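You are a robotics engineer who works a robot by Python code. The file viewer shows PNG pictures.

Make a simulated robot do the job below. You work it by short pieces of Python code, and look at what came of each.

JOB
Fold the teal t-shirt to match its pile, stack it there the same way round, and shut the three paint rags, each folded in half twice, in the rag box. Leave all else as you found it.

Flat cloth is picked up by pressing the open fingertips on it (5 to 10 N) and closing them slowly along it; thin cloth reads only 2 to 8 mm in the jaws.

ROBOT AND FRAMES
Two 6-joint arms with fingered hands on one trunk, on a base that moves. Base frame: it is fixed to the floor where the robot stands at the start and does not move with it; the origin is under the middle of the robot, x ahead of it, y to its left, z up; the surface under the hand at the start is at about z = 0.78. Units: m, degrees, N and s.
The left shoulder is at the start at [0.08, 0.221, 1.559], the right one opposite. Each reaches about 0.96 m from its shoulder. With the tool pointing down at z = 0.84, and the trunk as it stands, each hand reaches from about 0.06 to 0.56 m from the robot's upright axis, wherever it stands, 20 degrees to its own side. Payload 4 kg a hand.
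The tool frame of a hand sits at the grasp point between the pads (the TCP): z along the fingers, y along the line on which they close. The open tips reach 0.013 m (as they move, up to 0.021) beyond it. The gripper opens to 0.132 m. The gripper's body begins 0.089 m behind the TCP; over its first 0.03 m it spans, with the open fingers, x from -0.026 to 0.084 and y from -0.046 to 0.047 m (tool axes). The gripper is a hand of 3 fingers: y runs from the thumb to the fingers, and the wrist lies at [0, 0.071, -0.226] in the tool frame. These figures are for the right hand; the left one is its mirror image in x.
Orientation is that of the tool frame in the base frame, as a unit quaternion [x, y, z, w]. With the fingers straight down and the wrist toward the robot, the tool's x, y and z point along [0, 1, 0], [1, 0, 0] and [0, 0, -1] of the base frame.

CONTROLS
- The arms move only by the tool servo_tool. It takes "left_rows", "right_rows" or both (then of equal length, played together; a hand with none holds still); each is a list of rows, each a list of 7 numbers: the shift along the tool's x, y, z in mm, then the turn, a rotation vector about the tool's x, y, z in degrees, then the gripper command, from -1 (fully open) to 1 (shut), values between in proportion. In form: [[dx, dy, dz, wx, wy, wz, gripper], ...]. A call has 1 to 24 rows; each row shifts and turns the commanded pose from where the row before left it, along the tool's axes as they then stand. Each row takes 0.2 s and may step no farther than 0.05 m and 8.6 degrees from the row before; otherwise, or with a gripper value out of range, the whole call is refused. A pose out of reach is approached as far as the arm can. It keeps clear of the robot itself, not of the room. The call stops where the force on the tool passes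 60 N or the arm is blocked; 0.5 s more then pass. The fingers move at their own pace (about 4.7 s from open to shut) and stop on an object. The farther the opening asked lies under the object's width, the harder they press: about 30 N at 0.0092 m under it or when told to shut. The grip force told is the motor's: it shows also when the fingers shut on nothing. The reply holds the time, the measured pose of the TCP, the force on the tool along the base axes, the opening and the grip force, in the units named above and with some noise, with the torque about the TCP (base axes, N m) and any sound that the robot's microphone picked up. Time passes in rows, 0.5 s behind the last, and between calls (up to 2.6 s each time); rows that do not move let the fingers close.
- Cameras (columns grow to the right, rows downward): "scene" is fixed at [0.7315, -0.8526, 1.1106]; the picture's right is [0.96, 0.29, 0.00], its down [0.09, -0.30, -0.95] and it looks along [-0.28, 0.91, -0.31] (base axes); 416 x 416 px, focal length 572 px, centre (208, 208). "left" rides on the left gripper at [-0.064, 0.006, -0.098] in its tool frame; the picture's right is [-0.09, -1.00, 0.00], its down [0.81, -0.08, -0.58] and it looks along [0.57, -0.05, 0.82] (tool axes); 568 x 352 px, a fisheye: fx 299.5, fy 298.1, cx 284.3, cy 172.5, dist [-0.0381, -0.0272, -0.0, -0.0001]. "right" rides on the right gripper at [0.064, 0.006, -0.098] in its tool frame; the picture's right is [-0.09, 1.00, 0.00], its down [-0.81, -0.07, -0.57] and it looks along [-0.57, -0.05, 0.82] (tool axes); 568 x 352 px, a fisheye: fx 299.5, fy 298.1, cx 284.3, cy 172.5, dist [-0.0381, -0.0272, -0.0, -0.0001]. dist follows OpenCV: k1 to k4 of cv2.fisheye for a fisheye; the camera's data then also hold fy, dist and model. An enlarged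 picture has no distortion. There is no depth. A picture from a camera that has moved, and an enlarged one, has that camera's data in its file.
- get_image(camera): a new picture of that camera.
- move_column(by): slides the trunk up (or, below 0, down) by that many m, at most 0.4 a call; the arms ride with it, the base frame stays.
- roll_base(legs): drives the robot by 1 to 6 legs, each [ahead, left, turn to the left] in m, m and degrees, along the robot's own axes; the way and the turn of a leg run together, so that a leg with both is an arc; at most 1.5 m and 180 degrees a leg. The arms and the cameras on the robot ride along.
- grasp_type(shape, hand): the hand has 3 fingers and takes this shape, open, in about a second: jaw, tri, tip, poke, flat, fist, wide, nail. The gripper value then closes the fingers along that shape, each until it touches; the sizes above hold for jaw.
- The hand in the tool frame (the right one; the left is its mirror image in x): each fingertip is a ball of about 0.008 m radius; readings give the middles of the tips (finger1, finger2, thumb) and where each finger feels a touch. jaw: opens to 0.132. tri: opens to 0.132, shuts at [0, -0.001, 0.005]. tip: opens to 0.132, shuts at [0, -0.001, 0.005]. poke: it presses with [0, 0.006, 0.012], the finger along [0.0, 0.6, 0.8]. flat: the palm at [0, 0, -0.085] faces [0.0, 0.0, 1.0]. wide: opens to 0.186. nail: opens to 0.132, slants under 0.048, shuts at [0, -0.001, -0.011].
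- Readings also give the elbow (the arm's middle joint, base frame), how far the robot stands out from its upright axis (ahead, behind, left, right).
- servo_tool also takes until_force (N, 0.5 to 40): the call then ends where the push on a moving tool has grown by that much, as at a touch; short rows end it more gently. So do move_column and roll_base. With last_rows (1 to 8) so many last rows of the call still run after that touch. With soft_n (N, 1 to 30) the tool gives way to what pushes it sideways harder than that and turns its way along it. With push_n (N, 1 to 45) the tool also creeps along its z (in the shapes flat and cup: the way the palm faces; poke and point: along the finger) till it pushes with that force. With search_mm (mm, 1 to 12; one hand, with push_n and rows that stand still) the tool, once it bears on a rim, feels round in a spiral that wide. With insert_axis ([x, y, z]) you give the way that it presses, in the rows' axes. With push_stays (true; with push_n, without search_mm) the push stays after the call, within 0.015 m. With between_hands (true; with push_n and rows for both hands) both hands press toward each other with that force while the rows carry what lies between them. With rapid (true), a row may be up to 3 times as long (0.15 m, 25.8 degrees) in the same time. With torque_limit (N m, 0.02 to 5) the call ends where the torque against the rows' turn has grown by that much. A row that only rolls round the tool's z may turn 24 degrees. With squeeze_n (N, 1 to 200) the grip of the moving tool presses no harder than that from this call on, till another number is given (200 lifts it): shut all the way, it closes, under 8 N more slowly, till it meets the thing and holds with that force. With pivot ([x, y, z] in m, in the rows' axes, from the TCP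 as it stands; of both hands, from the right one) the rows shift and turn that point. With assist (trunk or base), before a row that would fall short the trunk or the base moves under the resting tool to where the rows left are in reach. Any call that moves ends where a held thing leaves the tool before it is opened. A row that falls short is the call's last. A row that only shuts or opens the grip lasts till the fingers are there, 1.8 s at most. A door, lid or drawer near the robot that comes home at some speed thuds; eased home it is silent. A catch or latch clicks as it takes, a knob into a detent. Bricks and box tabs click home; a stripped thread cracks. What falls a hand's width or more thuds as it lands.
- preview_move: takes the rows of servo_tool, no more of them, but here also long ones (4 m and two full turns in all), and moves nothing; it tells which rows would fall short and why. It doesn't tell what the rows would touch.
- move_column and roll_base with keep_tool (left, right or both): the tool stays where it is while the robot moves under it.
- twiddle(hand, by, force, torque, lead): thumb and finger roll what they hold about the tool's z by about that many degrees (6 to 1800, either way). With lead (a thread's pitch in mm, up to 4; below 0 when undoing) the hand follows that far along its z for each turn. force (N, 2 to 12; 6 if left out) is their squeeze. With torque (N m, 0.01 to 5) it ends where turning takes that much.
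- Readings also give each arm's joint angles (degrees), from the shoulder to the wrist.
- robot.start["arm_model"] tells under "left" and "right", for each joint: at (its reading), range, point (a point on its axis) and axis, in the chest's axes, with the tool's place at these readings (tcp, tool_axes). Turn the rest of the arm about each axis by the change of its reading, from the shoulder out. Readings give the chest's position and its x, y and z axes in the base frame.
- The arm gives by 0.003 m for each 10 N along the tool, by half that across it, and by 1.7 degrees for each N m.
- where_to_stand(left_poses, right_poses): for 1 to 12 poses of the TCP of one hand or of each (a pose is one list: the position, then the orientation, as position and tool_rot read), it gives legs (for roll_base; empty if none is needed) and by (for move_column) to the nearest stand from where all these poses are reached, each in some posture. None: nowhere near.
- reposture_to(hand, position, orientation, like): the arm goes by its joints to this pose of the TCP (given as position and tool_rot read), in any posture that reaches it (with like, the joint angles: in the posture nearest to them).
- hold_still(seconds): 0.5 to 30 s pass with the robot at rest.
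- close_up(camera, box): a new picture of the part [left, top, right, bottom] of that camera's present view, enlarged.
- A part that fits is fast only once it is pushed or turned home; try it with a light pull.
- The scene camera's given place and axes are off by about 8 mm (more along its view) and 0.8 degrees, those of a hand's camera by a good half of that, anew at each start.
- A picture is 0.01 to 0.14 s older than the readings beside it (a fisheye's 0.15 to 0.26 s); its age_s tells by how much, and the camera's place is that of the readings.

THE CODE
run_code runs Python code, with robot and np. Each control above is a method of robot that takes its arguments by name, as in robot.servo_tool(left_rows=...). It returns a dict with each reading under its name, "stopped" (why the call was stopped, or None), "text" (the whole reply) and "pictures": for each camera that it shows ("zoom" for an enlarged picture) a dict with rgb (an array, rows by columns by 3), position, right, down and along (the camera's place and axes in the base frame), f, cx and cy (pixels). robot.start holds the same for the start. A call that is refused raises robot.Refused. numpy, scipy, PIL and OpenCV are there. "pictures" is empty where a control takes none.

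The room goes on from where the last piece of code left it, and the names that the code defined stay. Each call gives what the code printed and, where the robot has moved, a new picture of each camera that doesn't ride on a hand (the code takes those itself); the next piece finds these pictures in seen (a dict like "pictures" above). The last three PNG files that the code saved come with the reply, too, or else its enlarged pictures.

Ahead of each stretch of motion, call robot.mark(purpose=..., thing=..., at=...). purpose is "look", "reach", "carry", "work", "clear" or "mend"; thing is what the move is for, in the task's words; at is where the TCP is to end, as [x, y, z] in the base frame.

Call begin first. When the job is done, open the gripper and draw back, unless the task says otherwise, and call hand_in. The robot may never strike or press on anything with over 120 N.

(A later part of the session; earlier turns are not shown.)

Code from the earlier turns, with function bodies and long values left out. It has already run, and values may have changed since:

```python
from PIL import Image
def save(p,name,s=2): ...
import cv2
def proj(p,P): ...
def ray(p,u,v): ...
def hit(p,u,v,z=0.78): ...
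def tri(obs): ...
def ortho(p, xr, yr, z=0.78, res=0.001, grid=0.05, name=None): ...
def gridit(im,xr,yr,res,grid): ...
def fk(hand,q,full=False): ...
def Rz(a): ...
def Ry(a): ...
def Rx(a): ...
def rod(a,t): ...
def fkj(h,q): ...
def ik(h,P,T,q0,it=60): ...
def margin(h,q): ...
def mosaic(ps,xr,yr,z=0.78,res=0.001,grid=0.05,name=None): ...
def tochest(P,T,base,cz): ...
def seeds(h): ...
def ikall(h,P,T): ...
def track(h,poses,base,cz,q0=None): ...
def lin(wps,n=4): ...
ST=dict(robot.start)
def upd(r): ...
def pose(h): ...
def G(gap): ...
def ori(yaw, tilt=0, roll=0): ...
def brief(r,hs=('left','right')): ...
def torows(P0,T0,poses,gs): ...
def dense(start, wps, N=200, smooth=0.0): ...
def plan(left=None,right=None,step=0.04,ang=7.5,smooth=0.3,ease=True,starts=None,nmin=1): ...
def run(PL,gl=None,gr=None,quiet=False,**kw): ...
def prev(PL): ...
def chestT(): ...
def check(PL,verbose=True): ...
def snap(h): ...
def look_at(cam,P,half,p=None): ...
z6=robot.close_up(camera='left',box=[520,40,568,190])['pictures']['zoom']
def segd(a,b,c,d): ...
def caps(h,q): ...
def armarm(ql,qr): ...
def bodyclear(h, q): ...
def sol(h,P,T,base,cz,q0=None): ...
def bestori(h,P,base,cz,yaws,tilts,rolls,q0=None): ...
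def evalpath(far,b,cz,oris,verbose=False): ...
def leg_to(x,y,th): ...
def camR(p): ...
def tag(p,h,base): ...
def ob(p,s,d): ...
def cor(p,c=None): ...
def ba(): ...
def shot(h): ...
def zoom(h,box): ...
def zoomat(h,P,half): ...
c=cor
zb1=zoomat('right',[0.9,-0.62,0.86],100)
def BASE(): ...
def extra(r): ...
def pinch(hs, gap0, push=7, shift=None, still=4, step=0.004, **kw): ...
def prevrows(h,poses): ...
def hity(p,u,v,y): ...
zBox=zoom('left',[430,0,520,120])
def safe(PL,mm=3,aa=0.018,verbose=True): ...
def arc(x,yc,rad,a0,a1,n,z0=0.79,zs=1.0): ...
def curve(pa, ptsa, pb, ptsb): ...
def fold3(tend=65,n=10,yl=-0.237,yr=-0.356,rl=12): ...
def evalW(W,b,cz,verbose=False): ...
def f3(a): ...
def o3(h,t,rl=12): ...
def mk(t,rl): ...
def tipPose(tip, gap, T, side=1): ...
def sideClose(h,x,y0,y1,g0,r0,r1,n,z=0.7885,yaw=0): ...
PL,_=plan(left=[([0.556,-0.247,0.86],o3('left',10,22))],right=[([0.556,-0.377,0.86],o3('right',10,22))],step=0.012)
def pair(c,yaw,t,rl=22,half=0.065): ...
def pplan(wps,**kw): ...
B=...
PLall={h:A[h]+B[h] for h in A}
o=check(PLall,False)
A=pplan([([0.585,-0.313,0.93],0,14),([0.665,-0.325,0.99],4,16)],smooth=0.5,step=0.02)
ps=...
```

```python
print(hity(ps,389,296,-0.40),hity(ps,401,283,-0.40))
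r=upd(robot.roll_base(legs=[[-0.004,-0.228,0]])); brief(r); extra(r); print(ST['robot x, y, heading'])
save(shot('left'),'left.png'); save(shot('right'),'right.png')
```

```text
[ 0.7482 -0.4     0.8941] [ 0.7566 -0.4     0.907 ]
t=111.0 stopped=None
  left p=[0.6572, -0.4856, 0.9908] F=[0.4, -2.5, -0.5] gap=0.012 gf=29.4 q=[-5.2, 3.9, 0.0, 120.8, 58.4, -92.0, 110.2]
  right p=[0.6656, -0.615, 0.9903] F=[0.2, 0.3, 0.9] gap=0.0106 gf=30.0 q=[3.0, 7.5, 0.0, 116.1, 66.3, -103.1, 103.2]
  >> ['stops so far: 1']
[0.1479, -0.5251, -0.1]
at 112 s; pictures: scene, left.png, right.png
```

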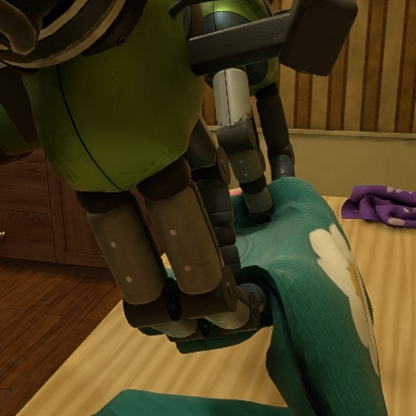

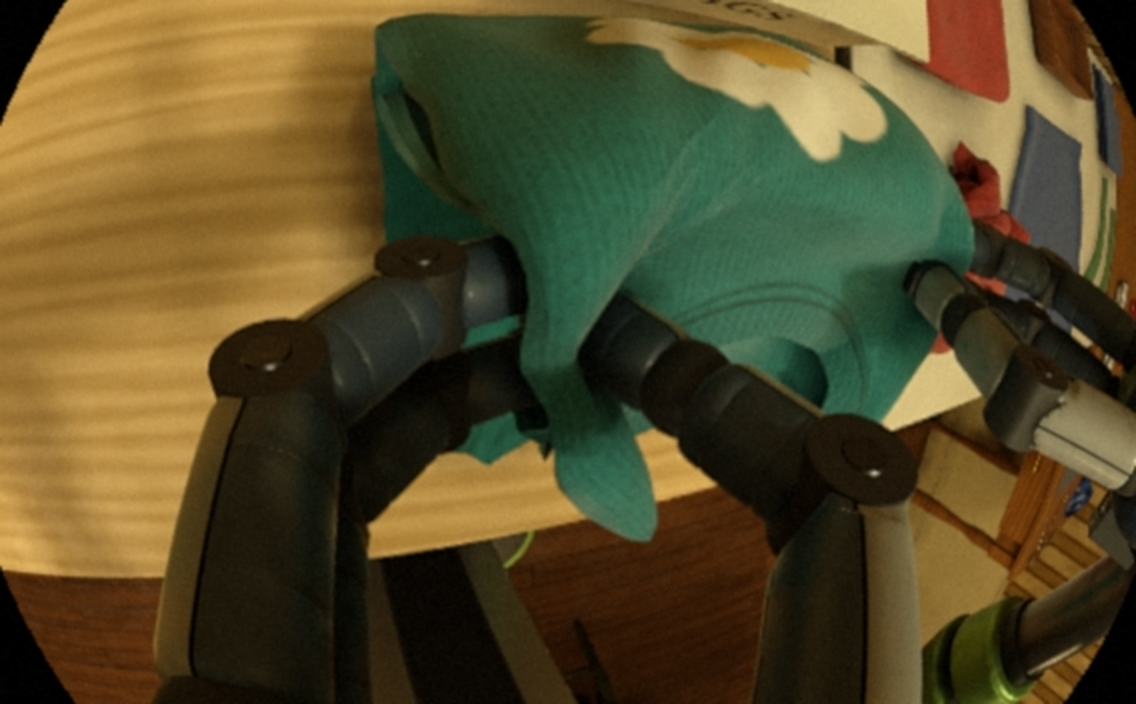

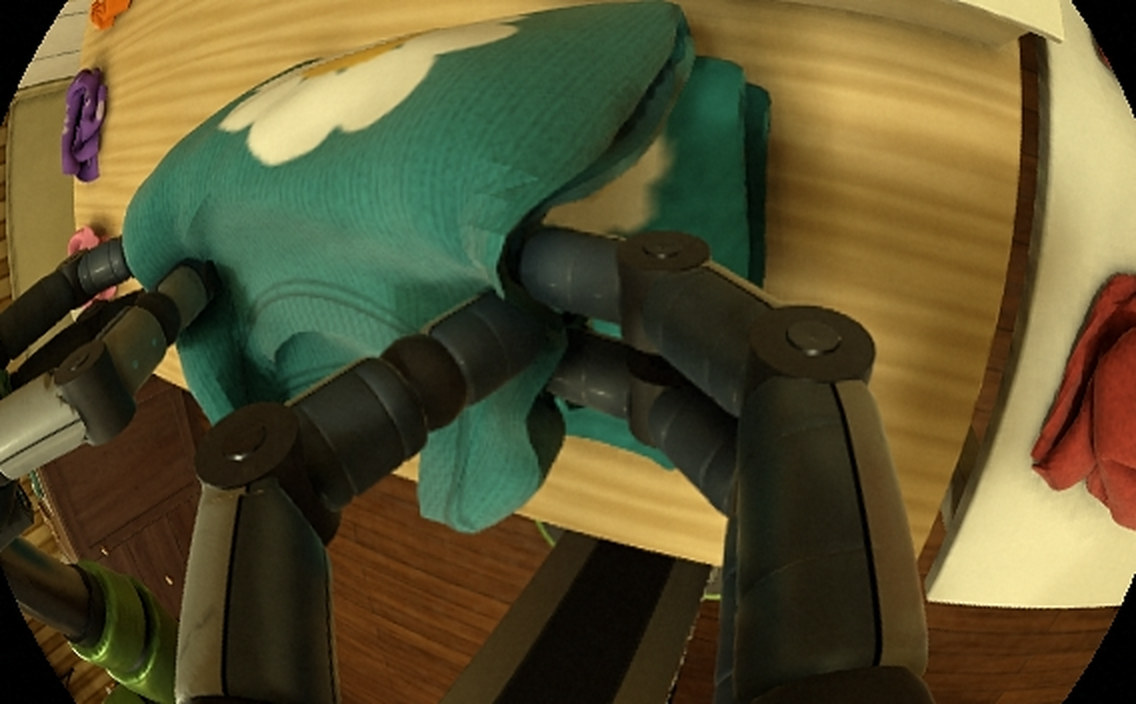

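```python
B=pplan([([0.652,-0.555,0.93],5,15),([0.613,-0.561,0.888],5,9),([0.596,-0.563,0.838],5,1)],smooth=0.5,step=0.013)
if safe(B):
    robot.mark(purpose='carry',thing='folded teal t-shirt',at=[0.60,-0.628,0.836])
    r=run(B); extra(r)
    vr=[zoom('right',b) for b in ([60,0,460,130],[200,60,460,300])]; vl=[zoom('left',b) for b in ([130,0,510,130],[110,60,370,300])]
    a=mosaic(vr,(0.48,0.80),(-0.70,-0.42),z=0.83,res=0.0005,grid=0.02); b=mosaic(vl,(0.48,0.80),(-0.70,-0.42),z=0.83,res=0.0005,grid=0.02)
    Image.fromarray(np.hstack([a,b])).save('a.png'); save(vl[0],'left.png'); save(vr[0],'right.png')
```

```text
left rows 15 min margin 24 bad [] end q [ -7.  -5.   0. 105.  60. -84. 104.]
right rows 15 min margin 12 bad [] end q [   5.    0.    0.   99.   63. -102.   93.]
arm-arm min 0.050 at 0
t=115.5 stopped=None
  left p=[0.5904, -0.4967, 0.8396] F=[0.1, -1.9, 4.1] gap=0.0118 gf=29.6 q=[-6.9, -5.4, 0.0, 105.6, 60.5, -84.1, 103.5]
  right p=[0.6027, -0.6266, 0.8392] F=[1.0, 1.5, 4.3] gap=0.0106 gf=30.3 q=[4.5, 0.0, 0.0, 100.0, 63.2, -102.3, 93.6]
  >> ['stops so far: 1']
at 116 s; pictures: scene, a.png, left.png, right.png
```

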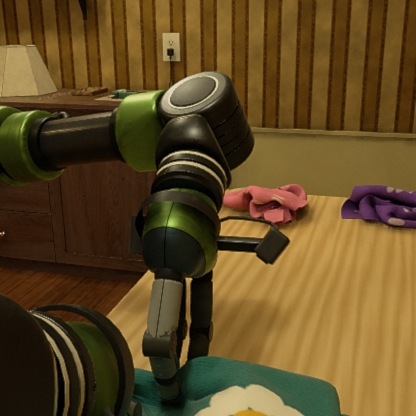

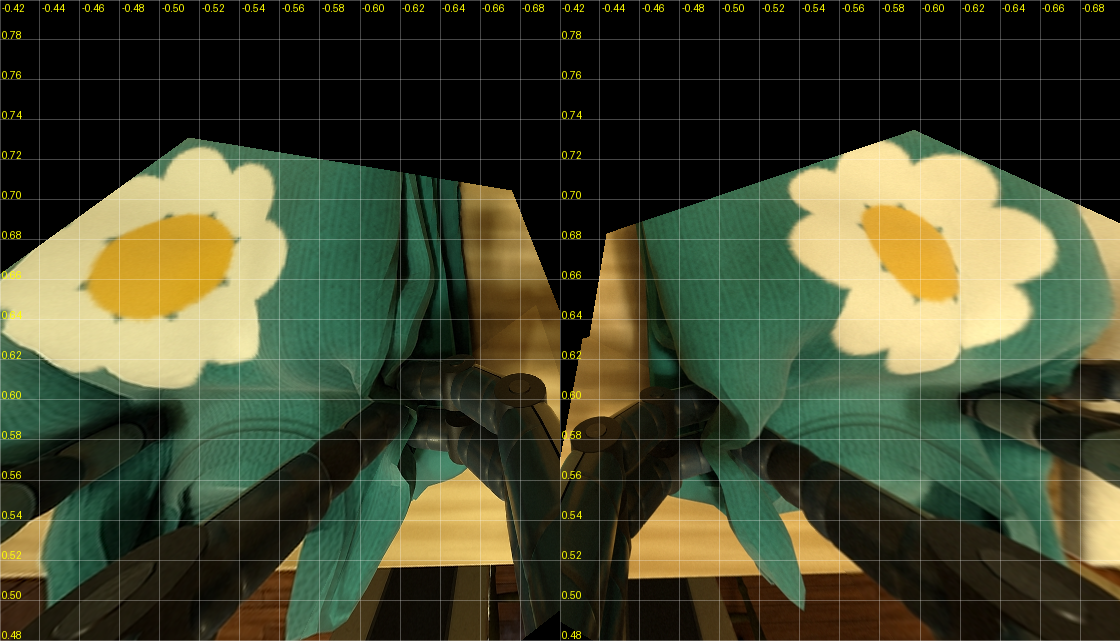

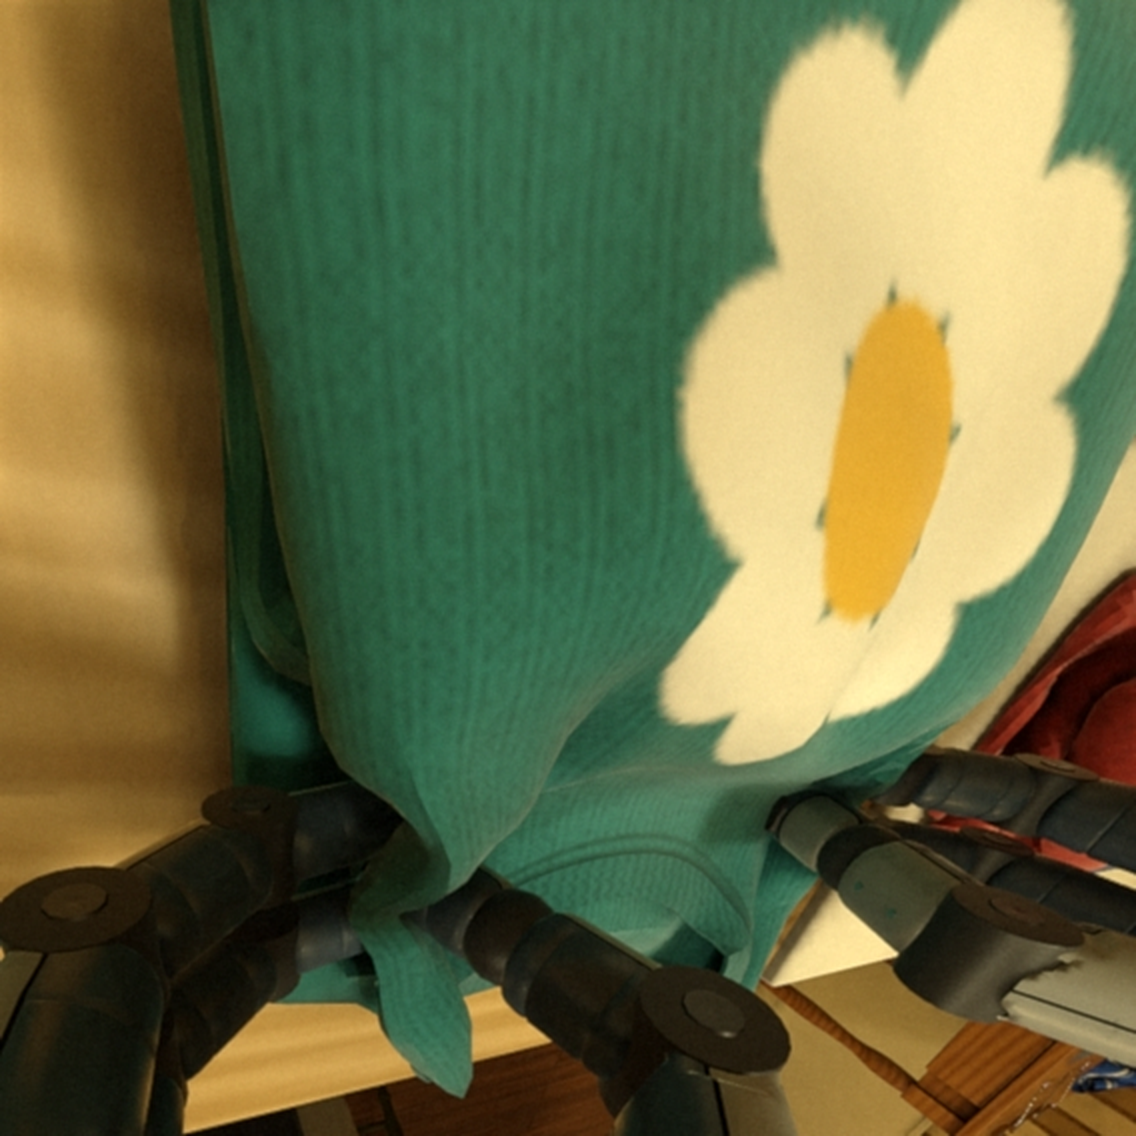

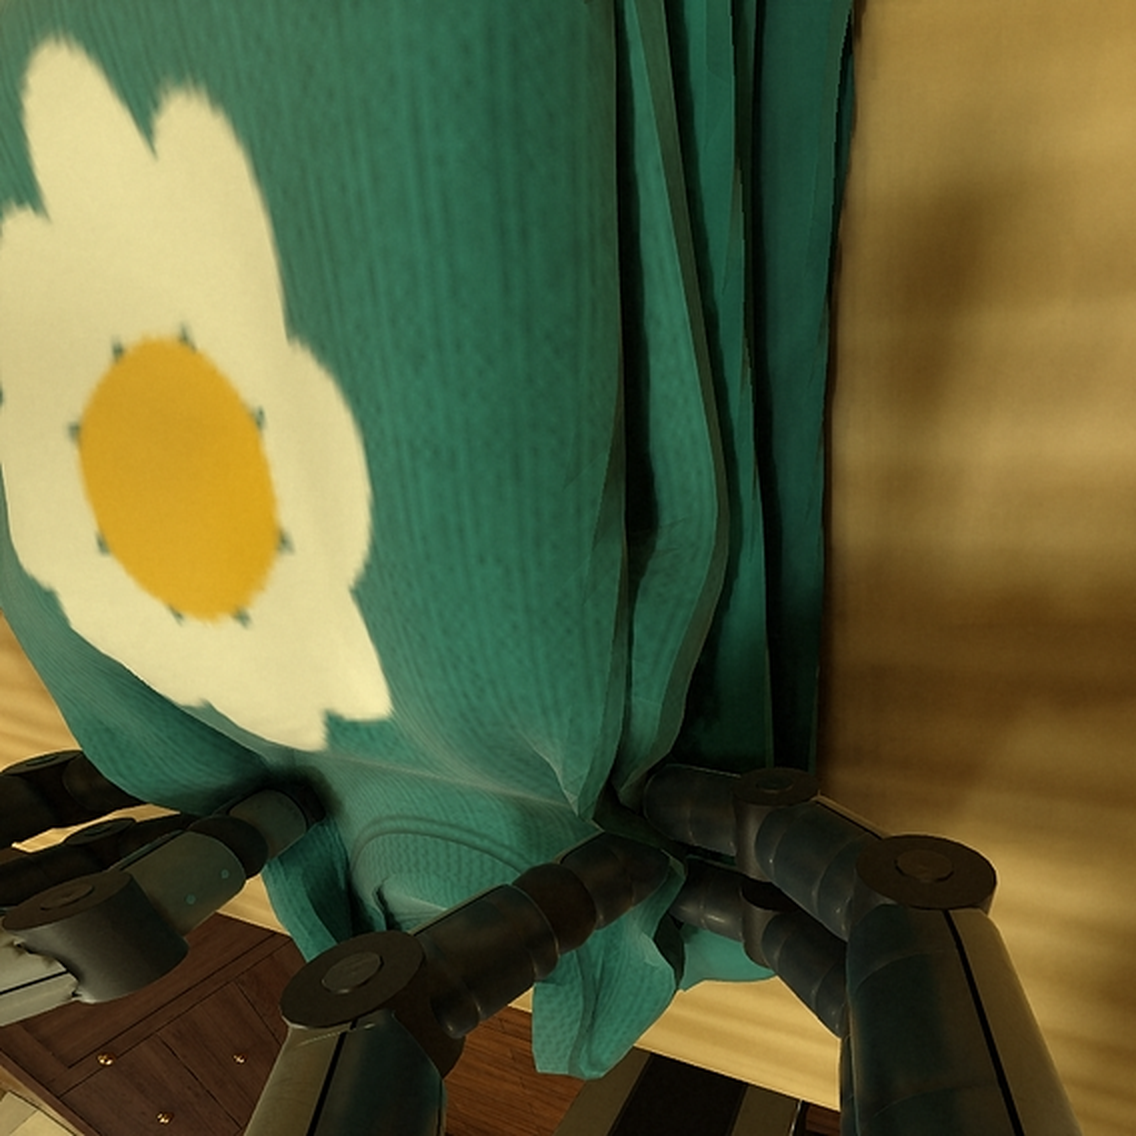

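```python
print('flower',tri([(vl[0],885/2,460/2),(vr[0],178/2,480/2)]))
ps=shot('scene'); print(hit(ps,337,385,0.85),hit(ps,337,385,0.86),hit(ps,215,357,0.86))
za=zoom('left',[200,0,568,60]); zb_=zoom('right',[0,0,400,60]); Image.fromarray(np.hstack([za['rgb'],zb_['rgb']])).save('a.png'); save(zoom('scene',[130,300,380,416]),'b.png')
```

```text
flower (array([ 0.6696, -0.5513,  0.8578]), [0.00010476353071288927, 0.00010476353071285014])
[ 0.7149 -0.472   0.85  ] [ 0.7156 -0.4865  0.86  ] [ 0.6198 -0.4762  0.86  ]
at 116 s; pictures: a.png, b.png
```

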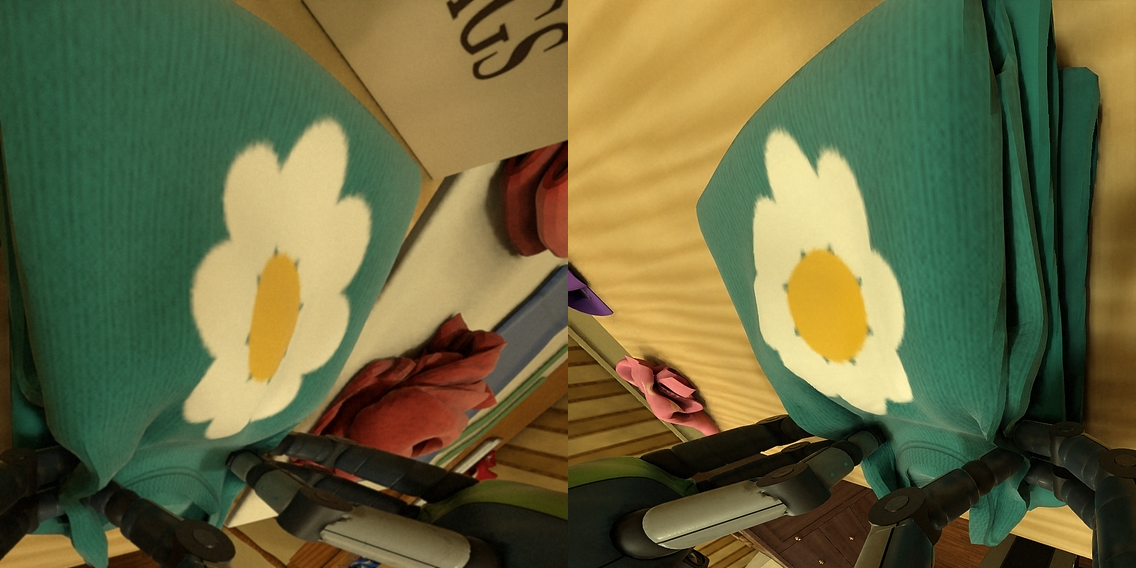

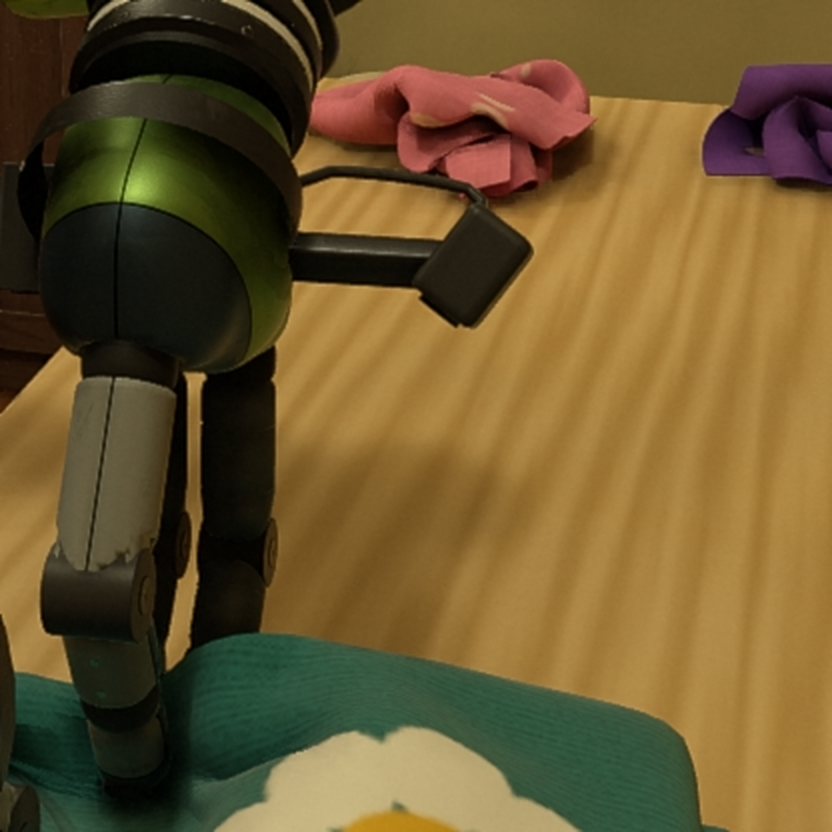

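```python
A=pplan([([0.589,-0.5635,0.842],5,1,22,0.066)],nmin=2,ease=False)
B=pplan([([0.588,-0.5635,0.846],5,1,14,0.080)],starts={h:A[h][-1] for h in A},nmin=7,ease=False)
C=pplan([([0.588,-0.5635,0.89],5,4,12,0.083),([0.62,-0.56,0.97],5,20,8,0.10)],starts={h:B[h][-1] for h in A},step=0.025)
PL={h:A[h]+B[h]+C[h] for h in A}
gs=[1.0]*2+[G(g) for g in (0.017,0.022,0.028,0.034,0.04,0.046,0.05)]+[G(0.05)]*len(C['left'])
if safe(PL):
    robot.mark(purpose='clear',thing='folded teal t-shirt',at=[0.629,-0.66,0.97])
    r=run(PL,gl=gs,gr=gs); extra(r)
    vr=[zoom('right',b) for b in ([60,0,380,170],[100,60,360,300])]; vl=[zoom('left',b) for b in ([190,0,510,170],[210,60,470,300])]
    a=mosaic(vr,(0.46,0.80),(-0.70,-0.42),z=0.845,res=0.0005,grid=0.02); b=mosaic(vl,(0.46,0.80),(-0.70,-0.42),z=0.845,res=0.0005,grid=0.02)
    Image.fromarray(np.hstack([a,b])).save('a.png'); pr=shot('right'); pl=shot('left'); save(pr,'right.png'); save(pl,'left.png')
```

```text
left rows 16 min margin 17 bad [] end q [-12.  -4.   0. 130.  40. -91. 112.]
right rows 16 min margin 8 bad [] end q [   4.   -0.    0.  126.   53. -106.   98.]
arm-arm min 0.051 at 0
t=120.1 stopped=None
  left p=[0.6108, -0.4614, 0.9691] F=[0.5, 0.1, -0.5] gap=0.0493 gf=0.1 q=[-11.9, -4.7, 0.0, 131.1, 40.1, -91.7, 111.7]
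  right p=[0.6267, -0.6606, 0.969] F=[-0.2, -1.0, 0.9] gap=0.0481 gf=0.1 q=[3.7, -0.9, 0.0, 126.9, 53.2, -106.1, 97.4]
  >> ['stops so far: 1']
at 120 s; pictures: scene, a.png, right.png, left.png
```

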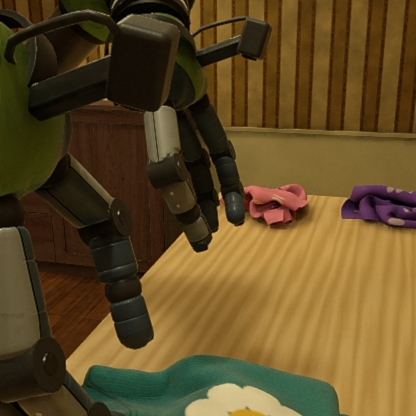

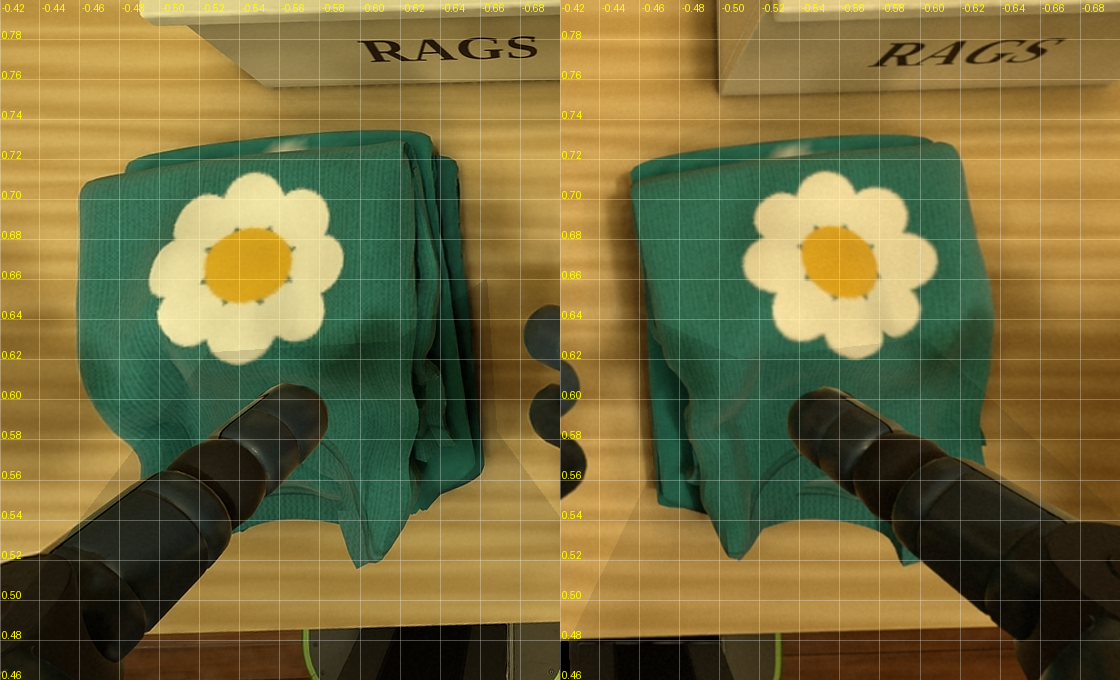

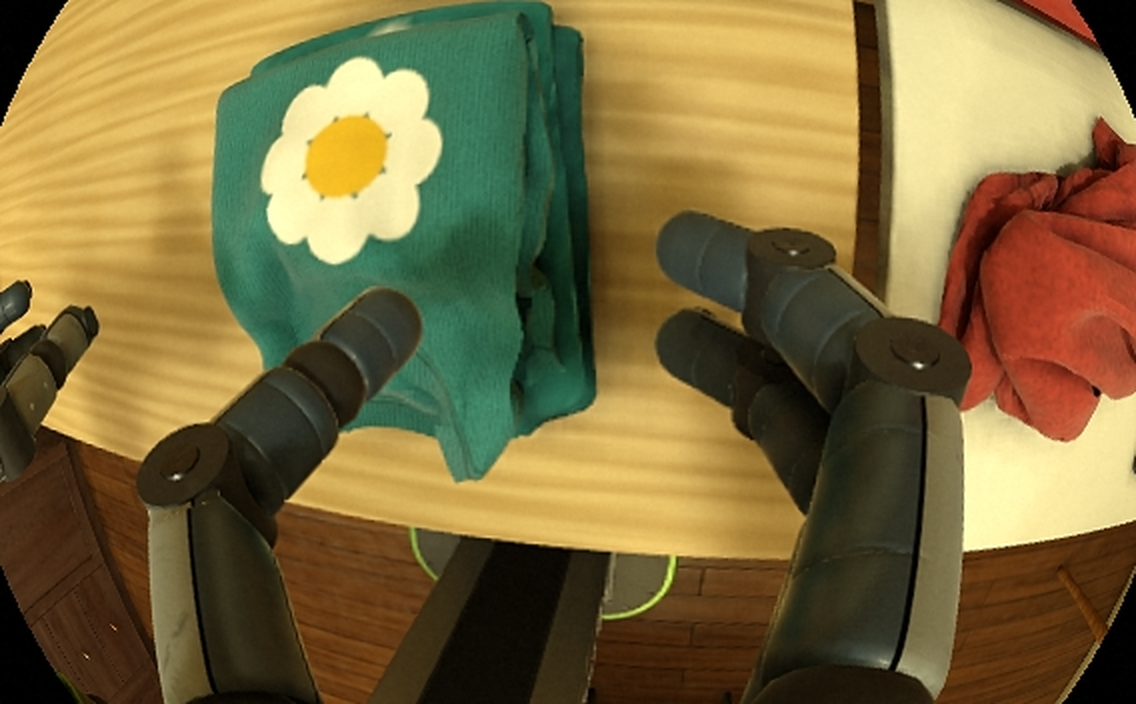

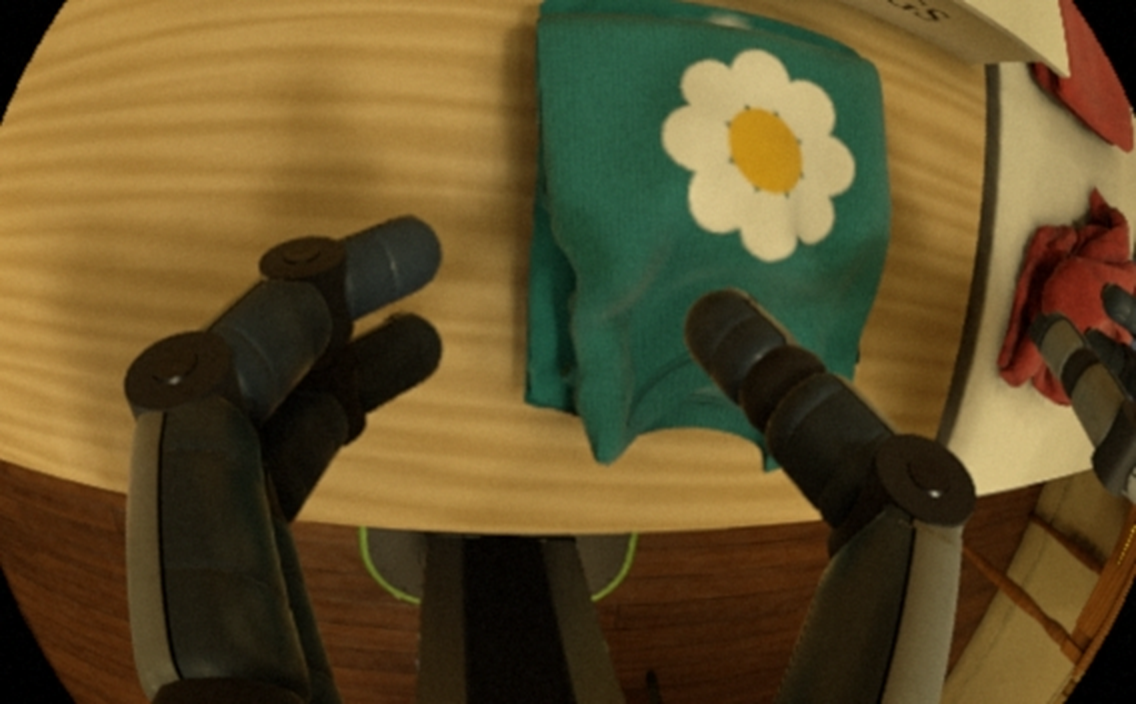

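```python
za=zoom('left',[250,0,460,240]); zb_=zoom('right',[90,0,320,250]); Image.fromarray(np.hstack([za['rgb'],zb_['rgb']])).save('a.png')
print('flower',tri([(pl,765/2,150/2),(pr,346/2,156/2)])); print('collar R',tri([(pl,768/2,470/2),(pr,462/2,480/2)]))
bl=zoom('left',[300,0,568,40]); br=zoom('right',[120,0,480,40]); Image.fromarray(np.hstack([bl['rgb'],br['rgb']])).save('b.png')
save(zoom('scene',[70,300,360,416]),'c.png')
```

```text
flower (array([ 0.6672, -0.5523,  0.8577]), [0.00029184313910899057, 0.00029184313910899566])
collar R (array([ 0.5143, -0.5984,  0.8371]), [0.0005436948248213285, 0.0005436948248212434])
at 120 s; pictures: a.png, b.png, c.png
```

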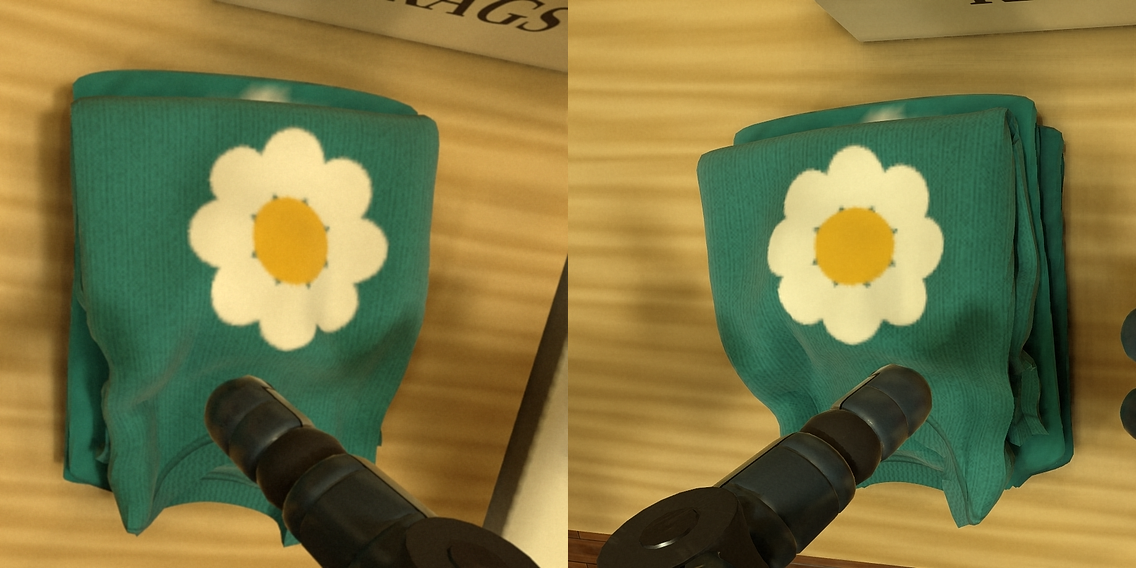

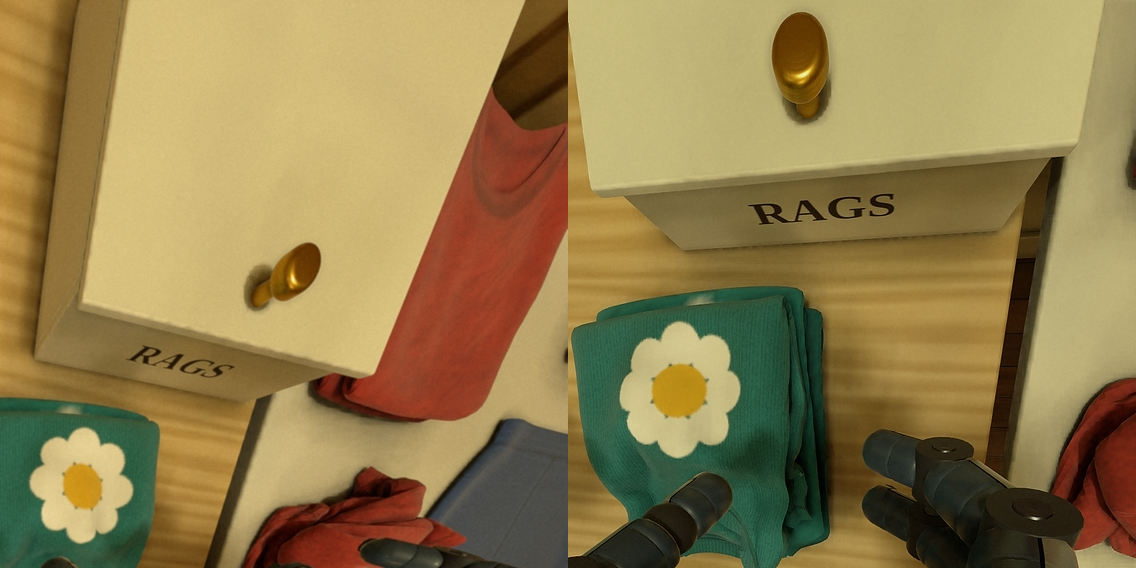

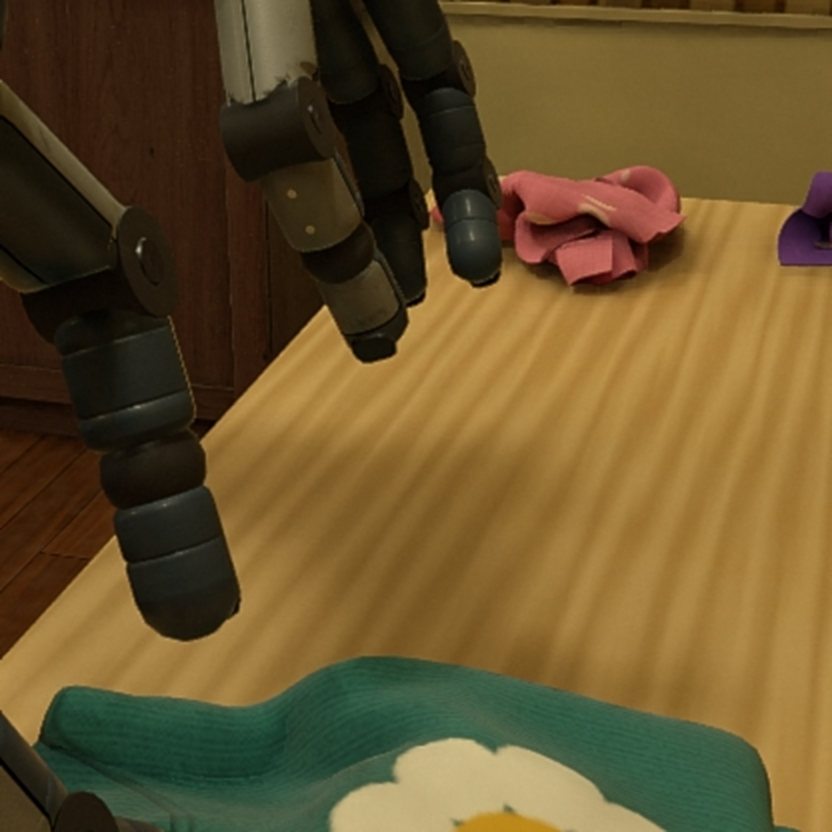

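```python
print('lid FL',tri([(bl,80,302),(br,25,187),(zBox,254/2,872/2)]))
print('lid FR',tri([(bl,376,372),(br,507,146),(zBox,461/2,1038/2)]))
print('knob top',tri([(bl,303,266),(br,232,45),(zBox,452/2,913/2)]))
print('stem base',tri([(bl,260,297),(br,239,112),(zBox,400/2,914/2)]))
print('lid BL',tri([(zBox,524/2,294/2),(zb1,585/2,681/2)]))
print('lid BR',tri([(zBox,695/2,591/2),(zb1,745/2,881/2)]))
print('bottom FL',tri([(bl,35,357),(br,117,249),(zBox,30,423)]),'FR',tri([(bl,245,402),(br,430,231)]))
print('bottom BL',hit(zBox,265/2,366/2,0.78))
# wall stripes
print('wall',tri([(zBox,375/2,332/2),(zb1,512/2,707/2)]), 'table back edge',hit(zBox,375/2,332/2,0.78),hit(zBox,148/2,0,0.78))
k1=zoomat('right',[0.81,-0.645,0.9],25); save(k1,'a.png')
```

```text
lid FL (array([ 0.7736, -0.5174,  0.8771]), [0.0015453282532009358, 0.001000294277044713, 0.0009715061918893672])
lid FR (array([ 0.781 , -0.7674,  0.8774]), [0.0012494233076529968, 0.0015428933704744975, 0.0008458227209109325])
knob top (array([ 0.804 , -0.6424,  0.9014]), [0.00036751147657015026, 0.000717978468637527, 0.0005457984859433206])
stem base (array([ 0.8005, -0.6413,  0.8799]), [0.0004113412853511227, 0.0021396178175193893, 0.0017300151121155995])
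lid BL (array([ 1.0066, -0.5147,  0.8763]), [0.00019567114272096348, 0.00019567114272141725])
lid BR (array([ 1.0138, -0.765 ,  0.8771]), [0.00011460961025682061, 0.00011460961025692614])
bottom FL (array([ 0.7853, -0.5186,  0.7801]), [0.0012095571814632812, 0.0007998381812024033, 0.0007012409100700792]) FR (array([ 0.7921, -0.7668,  0.7785]), [0.0004261779641752271, 0.00042617796417524])
bottom BL [ 1.0052 -0.5117  0.78  ]
wall (array([ 1.006 , -0.5112,  0.8249]), [0.00015831364099801553, 0.00015831364099816924]) table back edge [ 1.057  -0.5768  0.78  ] [ 1.0508 -0.3543  0.78  ]
at 120 s; pictures: a.png
```

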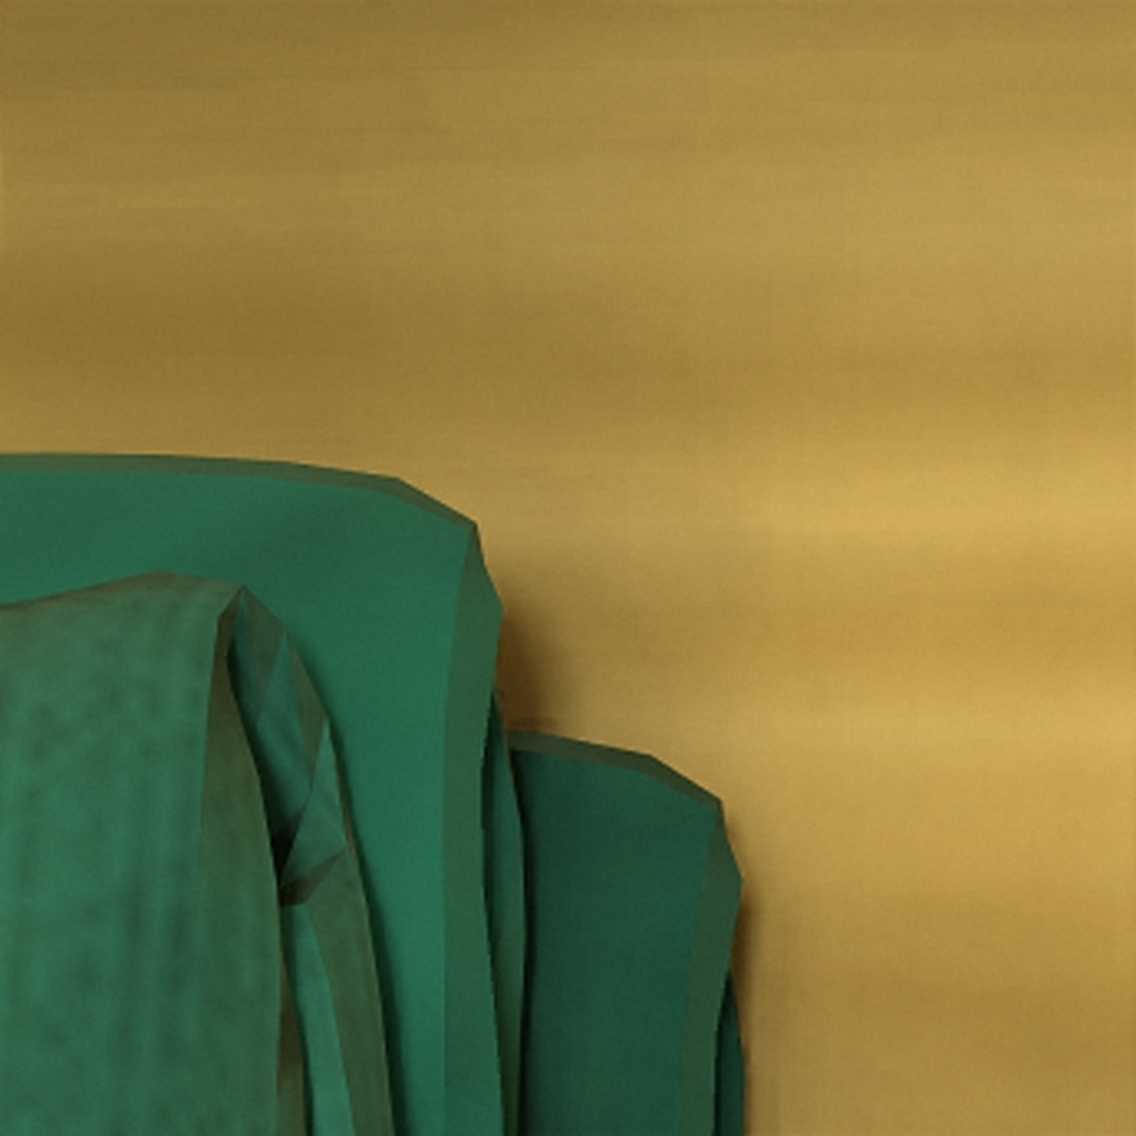

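```python
def wallimg(p,x,yr,zr,res=0.002):
    ys=np.arange(yr[1],yr[0],-res); zs=np.arange(zr[1],zr[0],-res); Z,Y=np.meshgrid(zs,ys,indexing='ij')
    P=np.stack([x-0.029*(Y+0.6),Y,Z],-1); uv=proj(p,P).astype(np.float32); H,W=p['rgb'].shape[:2]
    im=cv2.remap(np.ascontiguousarray(p['rgb']),uv[...,0],uv[...,1],cv2.INTER_LINEAR).astype(float).mean(-1)
    m=(uv[...,0]>1)&(uv[...,0]<W-2)&(uv[...,1]>1)&(uv[...,1]<H-2); return im,m
best=[]
for x in np.arange(1.04,1.30,0.005):
    a,ma=wallimg(zb1,x,(-0.75,-0.2),(0.90,1.0)); b,mb=wallimg(zBox,x,(-0.75,-0.2),(0.90,1.0)); c2,mc=wallimg(c(z6),x,(-0.55,-0.1),(0.82,1.0)); a2,ma2=wallimg(zb1,x,(-0.55,-0.1),(0.82,1.0))
    m=ma&mb; m2=mc&ma2
    best.append((round(x,3),round(np.corrcoef(a[m],b[m])[0,1],2) if m.sum()>100 else None,round(np.corrcoef(a2[m2],c2[m2])[0,1],2) if m2.sum()>100 else None))
print([(float(a),b and float(b),c_ and float(c_)) for a,b,c_ in best])
```

```text
[(1.04, 0.18, np.float64(-0.0)), (1.045, 0.23, 0.05), (1.05, 0.29, 0.12), (1.055, 0.37, 0.2), (1.06, 0.48, 0.29), (1.065, 0.62, 0.43), (1.07, 0.75, 0.62), (1.075, 0.91, 0.82), (1.08, 0.98, 0.95), (1.085, 0.98, 0.89), (1.09, 0.89, 0.71), (1.095, 0.76, 0.51), (1.1, 0.61, 0.35), (1.105, 0.47, 0.22), (1.11, 0.34, 0.14), (1.115, 0.23, 0.05), (1.12, 0.14, -0.02), (1.125, 0.14, -0.13), (1.13, 0.16, -0.23), (1.135, 0.16, -0.35), (1.14, 0.15, -0.5), (1.145, 0.11, None), (1.15, 0.07, None), (1.155, 0.03, None), (1.16, -0.02, None), (1.165, -0.05, None), (1.17, -0.09, None), (1.175, -0.17, None), (1.18, -0.31, None), (1.185, -0.41, None), (1.19, -0.41, None), (1.195, -0.41, None), (1.2, -0.4, None), (1.205, -0.4, None), (1.21, -0.41, None), (1.215, -0.44, None), (1.22, -0.49, None), (1.225, -0.57, None), (1.23, -0.71, None), (1.235, None, None), (1.24, None, None),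 (1.245, None, None), (1.25, None, None), (1.255, None, None), (1.26, None, None), (1.265, None, None), (1.27, None, None), (1.275, None, None), (1.28, None, None), (1.285, None, None), (1.29, None, None), (1.295, None, None)]
at 120 s; pictures: none, as the robot has not moved
```

```python
print('lid underside FL',hity(zBox,246/2,868/2,-0.5174),hity(zBox,245/2,845/2,-0.518),hity(zBox,497/2,302/2,-0.5125), hity(bl,80,310,-0.5174))
HN=np.array([1.012,-0.698,0.869]); UB=np.array([-np.cos(np.radians(1.7)),-np.sin(np.radians(1.7)),0]); ZZ=np.array([0,0,1.])
def lidpt(th,r,n):
    a=np.radians(th); return HN+r*(UB*np.cos(a)+ZZ*np.sin(a))+n*(-UB*np.sin(a)+ZZ*np.cos(a))
def lidpose(th,r,n,t,gap=0.035): return tipPose(lidpt(th,r,n),gap,Rz(1.7)@ori(0,t),side=-1)
p0=lidpose(0,0.2315,-0.012,50); print(p0[0],lidpt(0,0.2315,-0.012))
A,_=plan(right=[([0.70,-0.70,0.94],ori(-35,38,3)),(p0[0]+[-0.035,0,0.004],p0[1]),p0],smooth=0.4,step=0.03)
ths=[2,4,7,12,20,30,40,50,60,70,80,90,97]
Bp=[lidpose(th,0.2315 if th<5 else 0.221,-0.008,50+10*th/97) for th in ths]
o=check({'right':A['right']+Bp}); print([round(margin('right',q)) for q in o['right']]); print(np.round([armarm(np.array(ST['left_joint angles']),q) for q in o['right']],2)); print(safe(A))
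```

```text
lid underside FL [ 0.775  -0.5174  0.8741] [ 0.7853 -0.518   0.8687] [ 1.0046 -0.5125  0.8686] [ 0.769  -0.5174  0.876 ]
[ 0.7939 -0.7045  0.8791] [ 0.7806 -0.7049  0.857 ]
right rows 28 min margin 0 bad [(5, np.float64(0.003)), (6, np.float64(0.003))] end q [ -4.  54.   0.  60.  -1. -94.   2.]
[8, 5, 3, 1, 0, 0, 0, 0, 2, 4, 7, 11, 14, 17, 18, 16, 15, 14, 12, 8, 5, 3, 2, 3, 6, 10, 16, 21]
[0.12 0.12 0.13 0.13 0.13 0.14 0.15 0.15 0.15 0.15 0.15 0.15 0.15 0.15 0.15 0.15 0.15 0.15 0.15 0.15 0.16 0.16 0.16 0.16 0.16 0.17 0.17 0.18]
right rows 15 min margin 0 bad [(5, np.float64(0.003)), (6, np.float64(0.003))] end q [ -5.  10.   0.  97.  -1. -97.   3.]
arm-arm min 0.120 at 0
NOT SAFE ['every row is in reach'] [0.12  0.122 0.126 0.13  0.134 0.14  0.145 0.15  0.151 0.15  0.15  0.151 0.149 0.151 0.152]
False
at 120 s; pictures: scene
```

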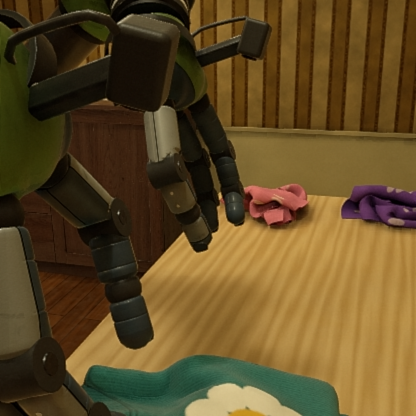

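```python
p0=lidpose(0,0.2315,-0.012,57)
A,_=plan(right=[([0.69,-0.69,0.945],ori(-50,48,0)),(p0[0]+[-0.022,0,0.0],p0[1])],smooth=0.5,step=0.03)
def tl(th): return float(np.interp(th,[0,30,97],[57,66,66]))
Bp=[p0]+[lidpose(th,0.2315 if th<5 else 0.221,-0.008,tl(th)) for th in ths]
o=check({'right':A['right']+Bp}); print([round(margin('right',q)) for q in o['right']])
if safe(A):
    robot.mark(purpose='reach',thing='rag box lid',at=list(map(float,p0[0])))
    r=run(A,gr=G(0.035)); extra(r); print(ST['right_fingertips'])
    pr=shot('right'); save(pr,'right.png'); save(zoomat('left',[0.78,-0.70,0.865],35),'a.png')
```

```text
right rows 29 min margin 9 bad [] end q [ -4.  49.   0.  66.  -1. -89.   2.]
[9, 9, 9, 10, 12, 14, 17, 18, 17, 17, 18, 20, 22, 24, 26, 26, 25, 24, 24, 23, 22, 21, 17, 14, 13, 14, 17, 21, 26]
right rows 15 min margin 9 bad [] end q [ -5.   2.   0. 104.  -1. -89.   4.]
arm-arm min 0.118 at 1
t=123.6 stopped=None
  right p=[0.7694, -0.7042, 0.8808] F=[1.1, -3.1, 0.5] gap=0.0348 gf=0.2 q=[-5.6, 1.7, 0.0, 104.9, -1.2, -89.5, 3.8]
  >> ['stops so far: 1']
[[0.012, 0.0247, 0.0053], [-0.012, 0.0255, 0.0046], [0.0005, -0.0272, 0.0044]]
at 124 s; pictures: scene, right.png, a.png
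```

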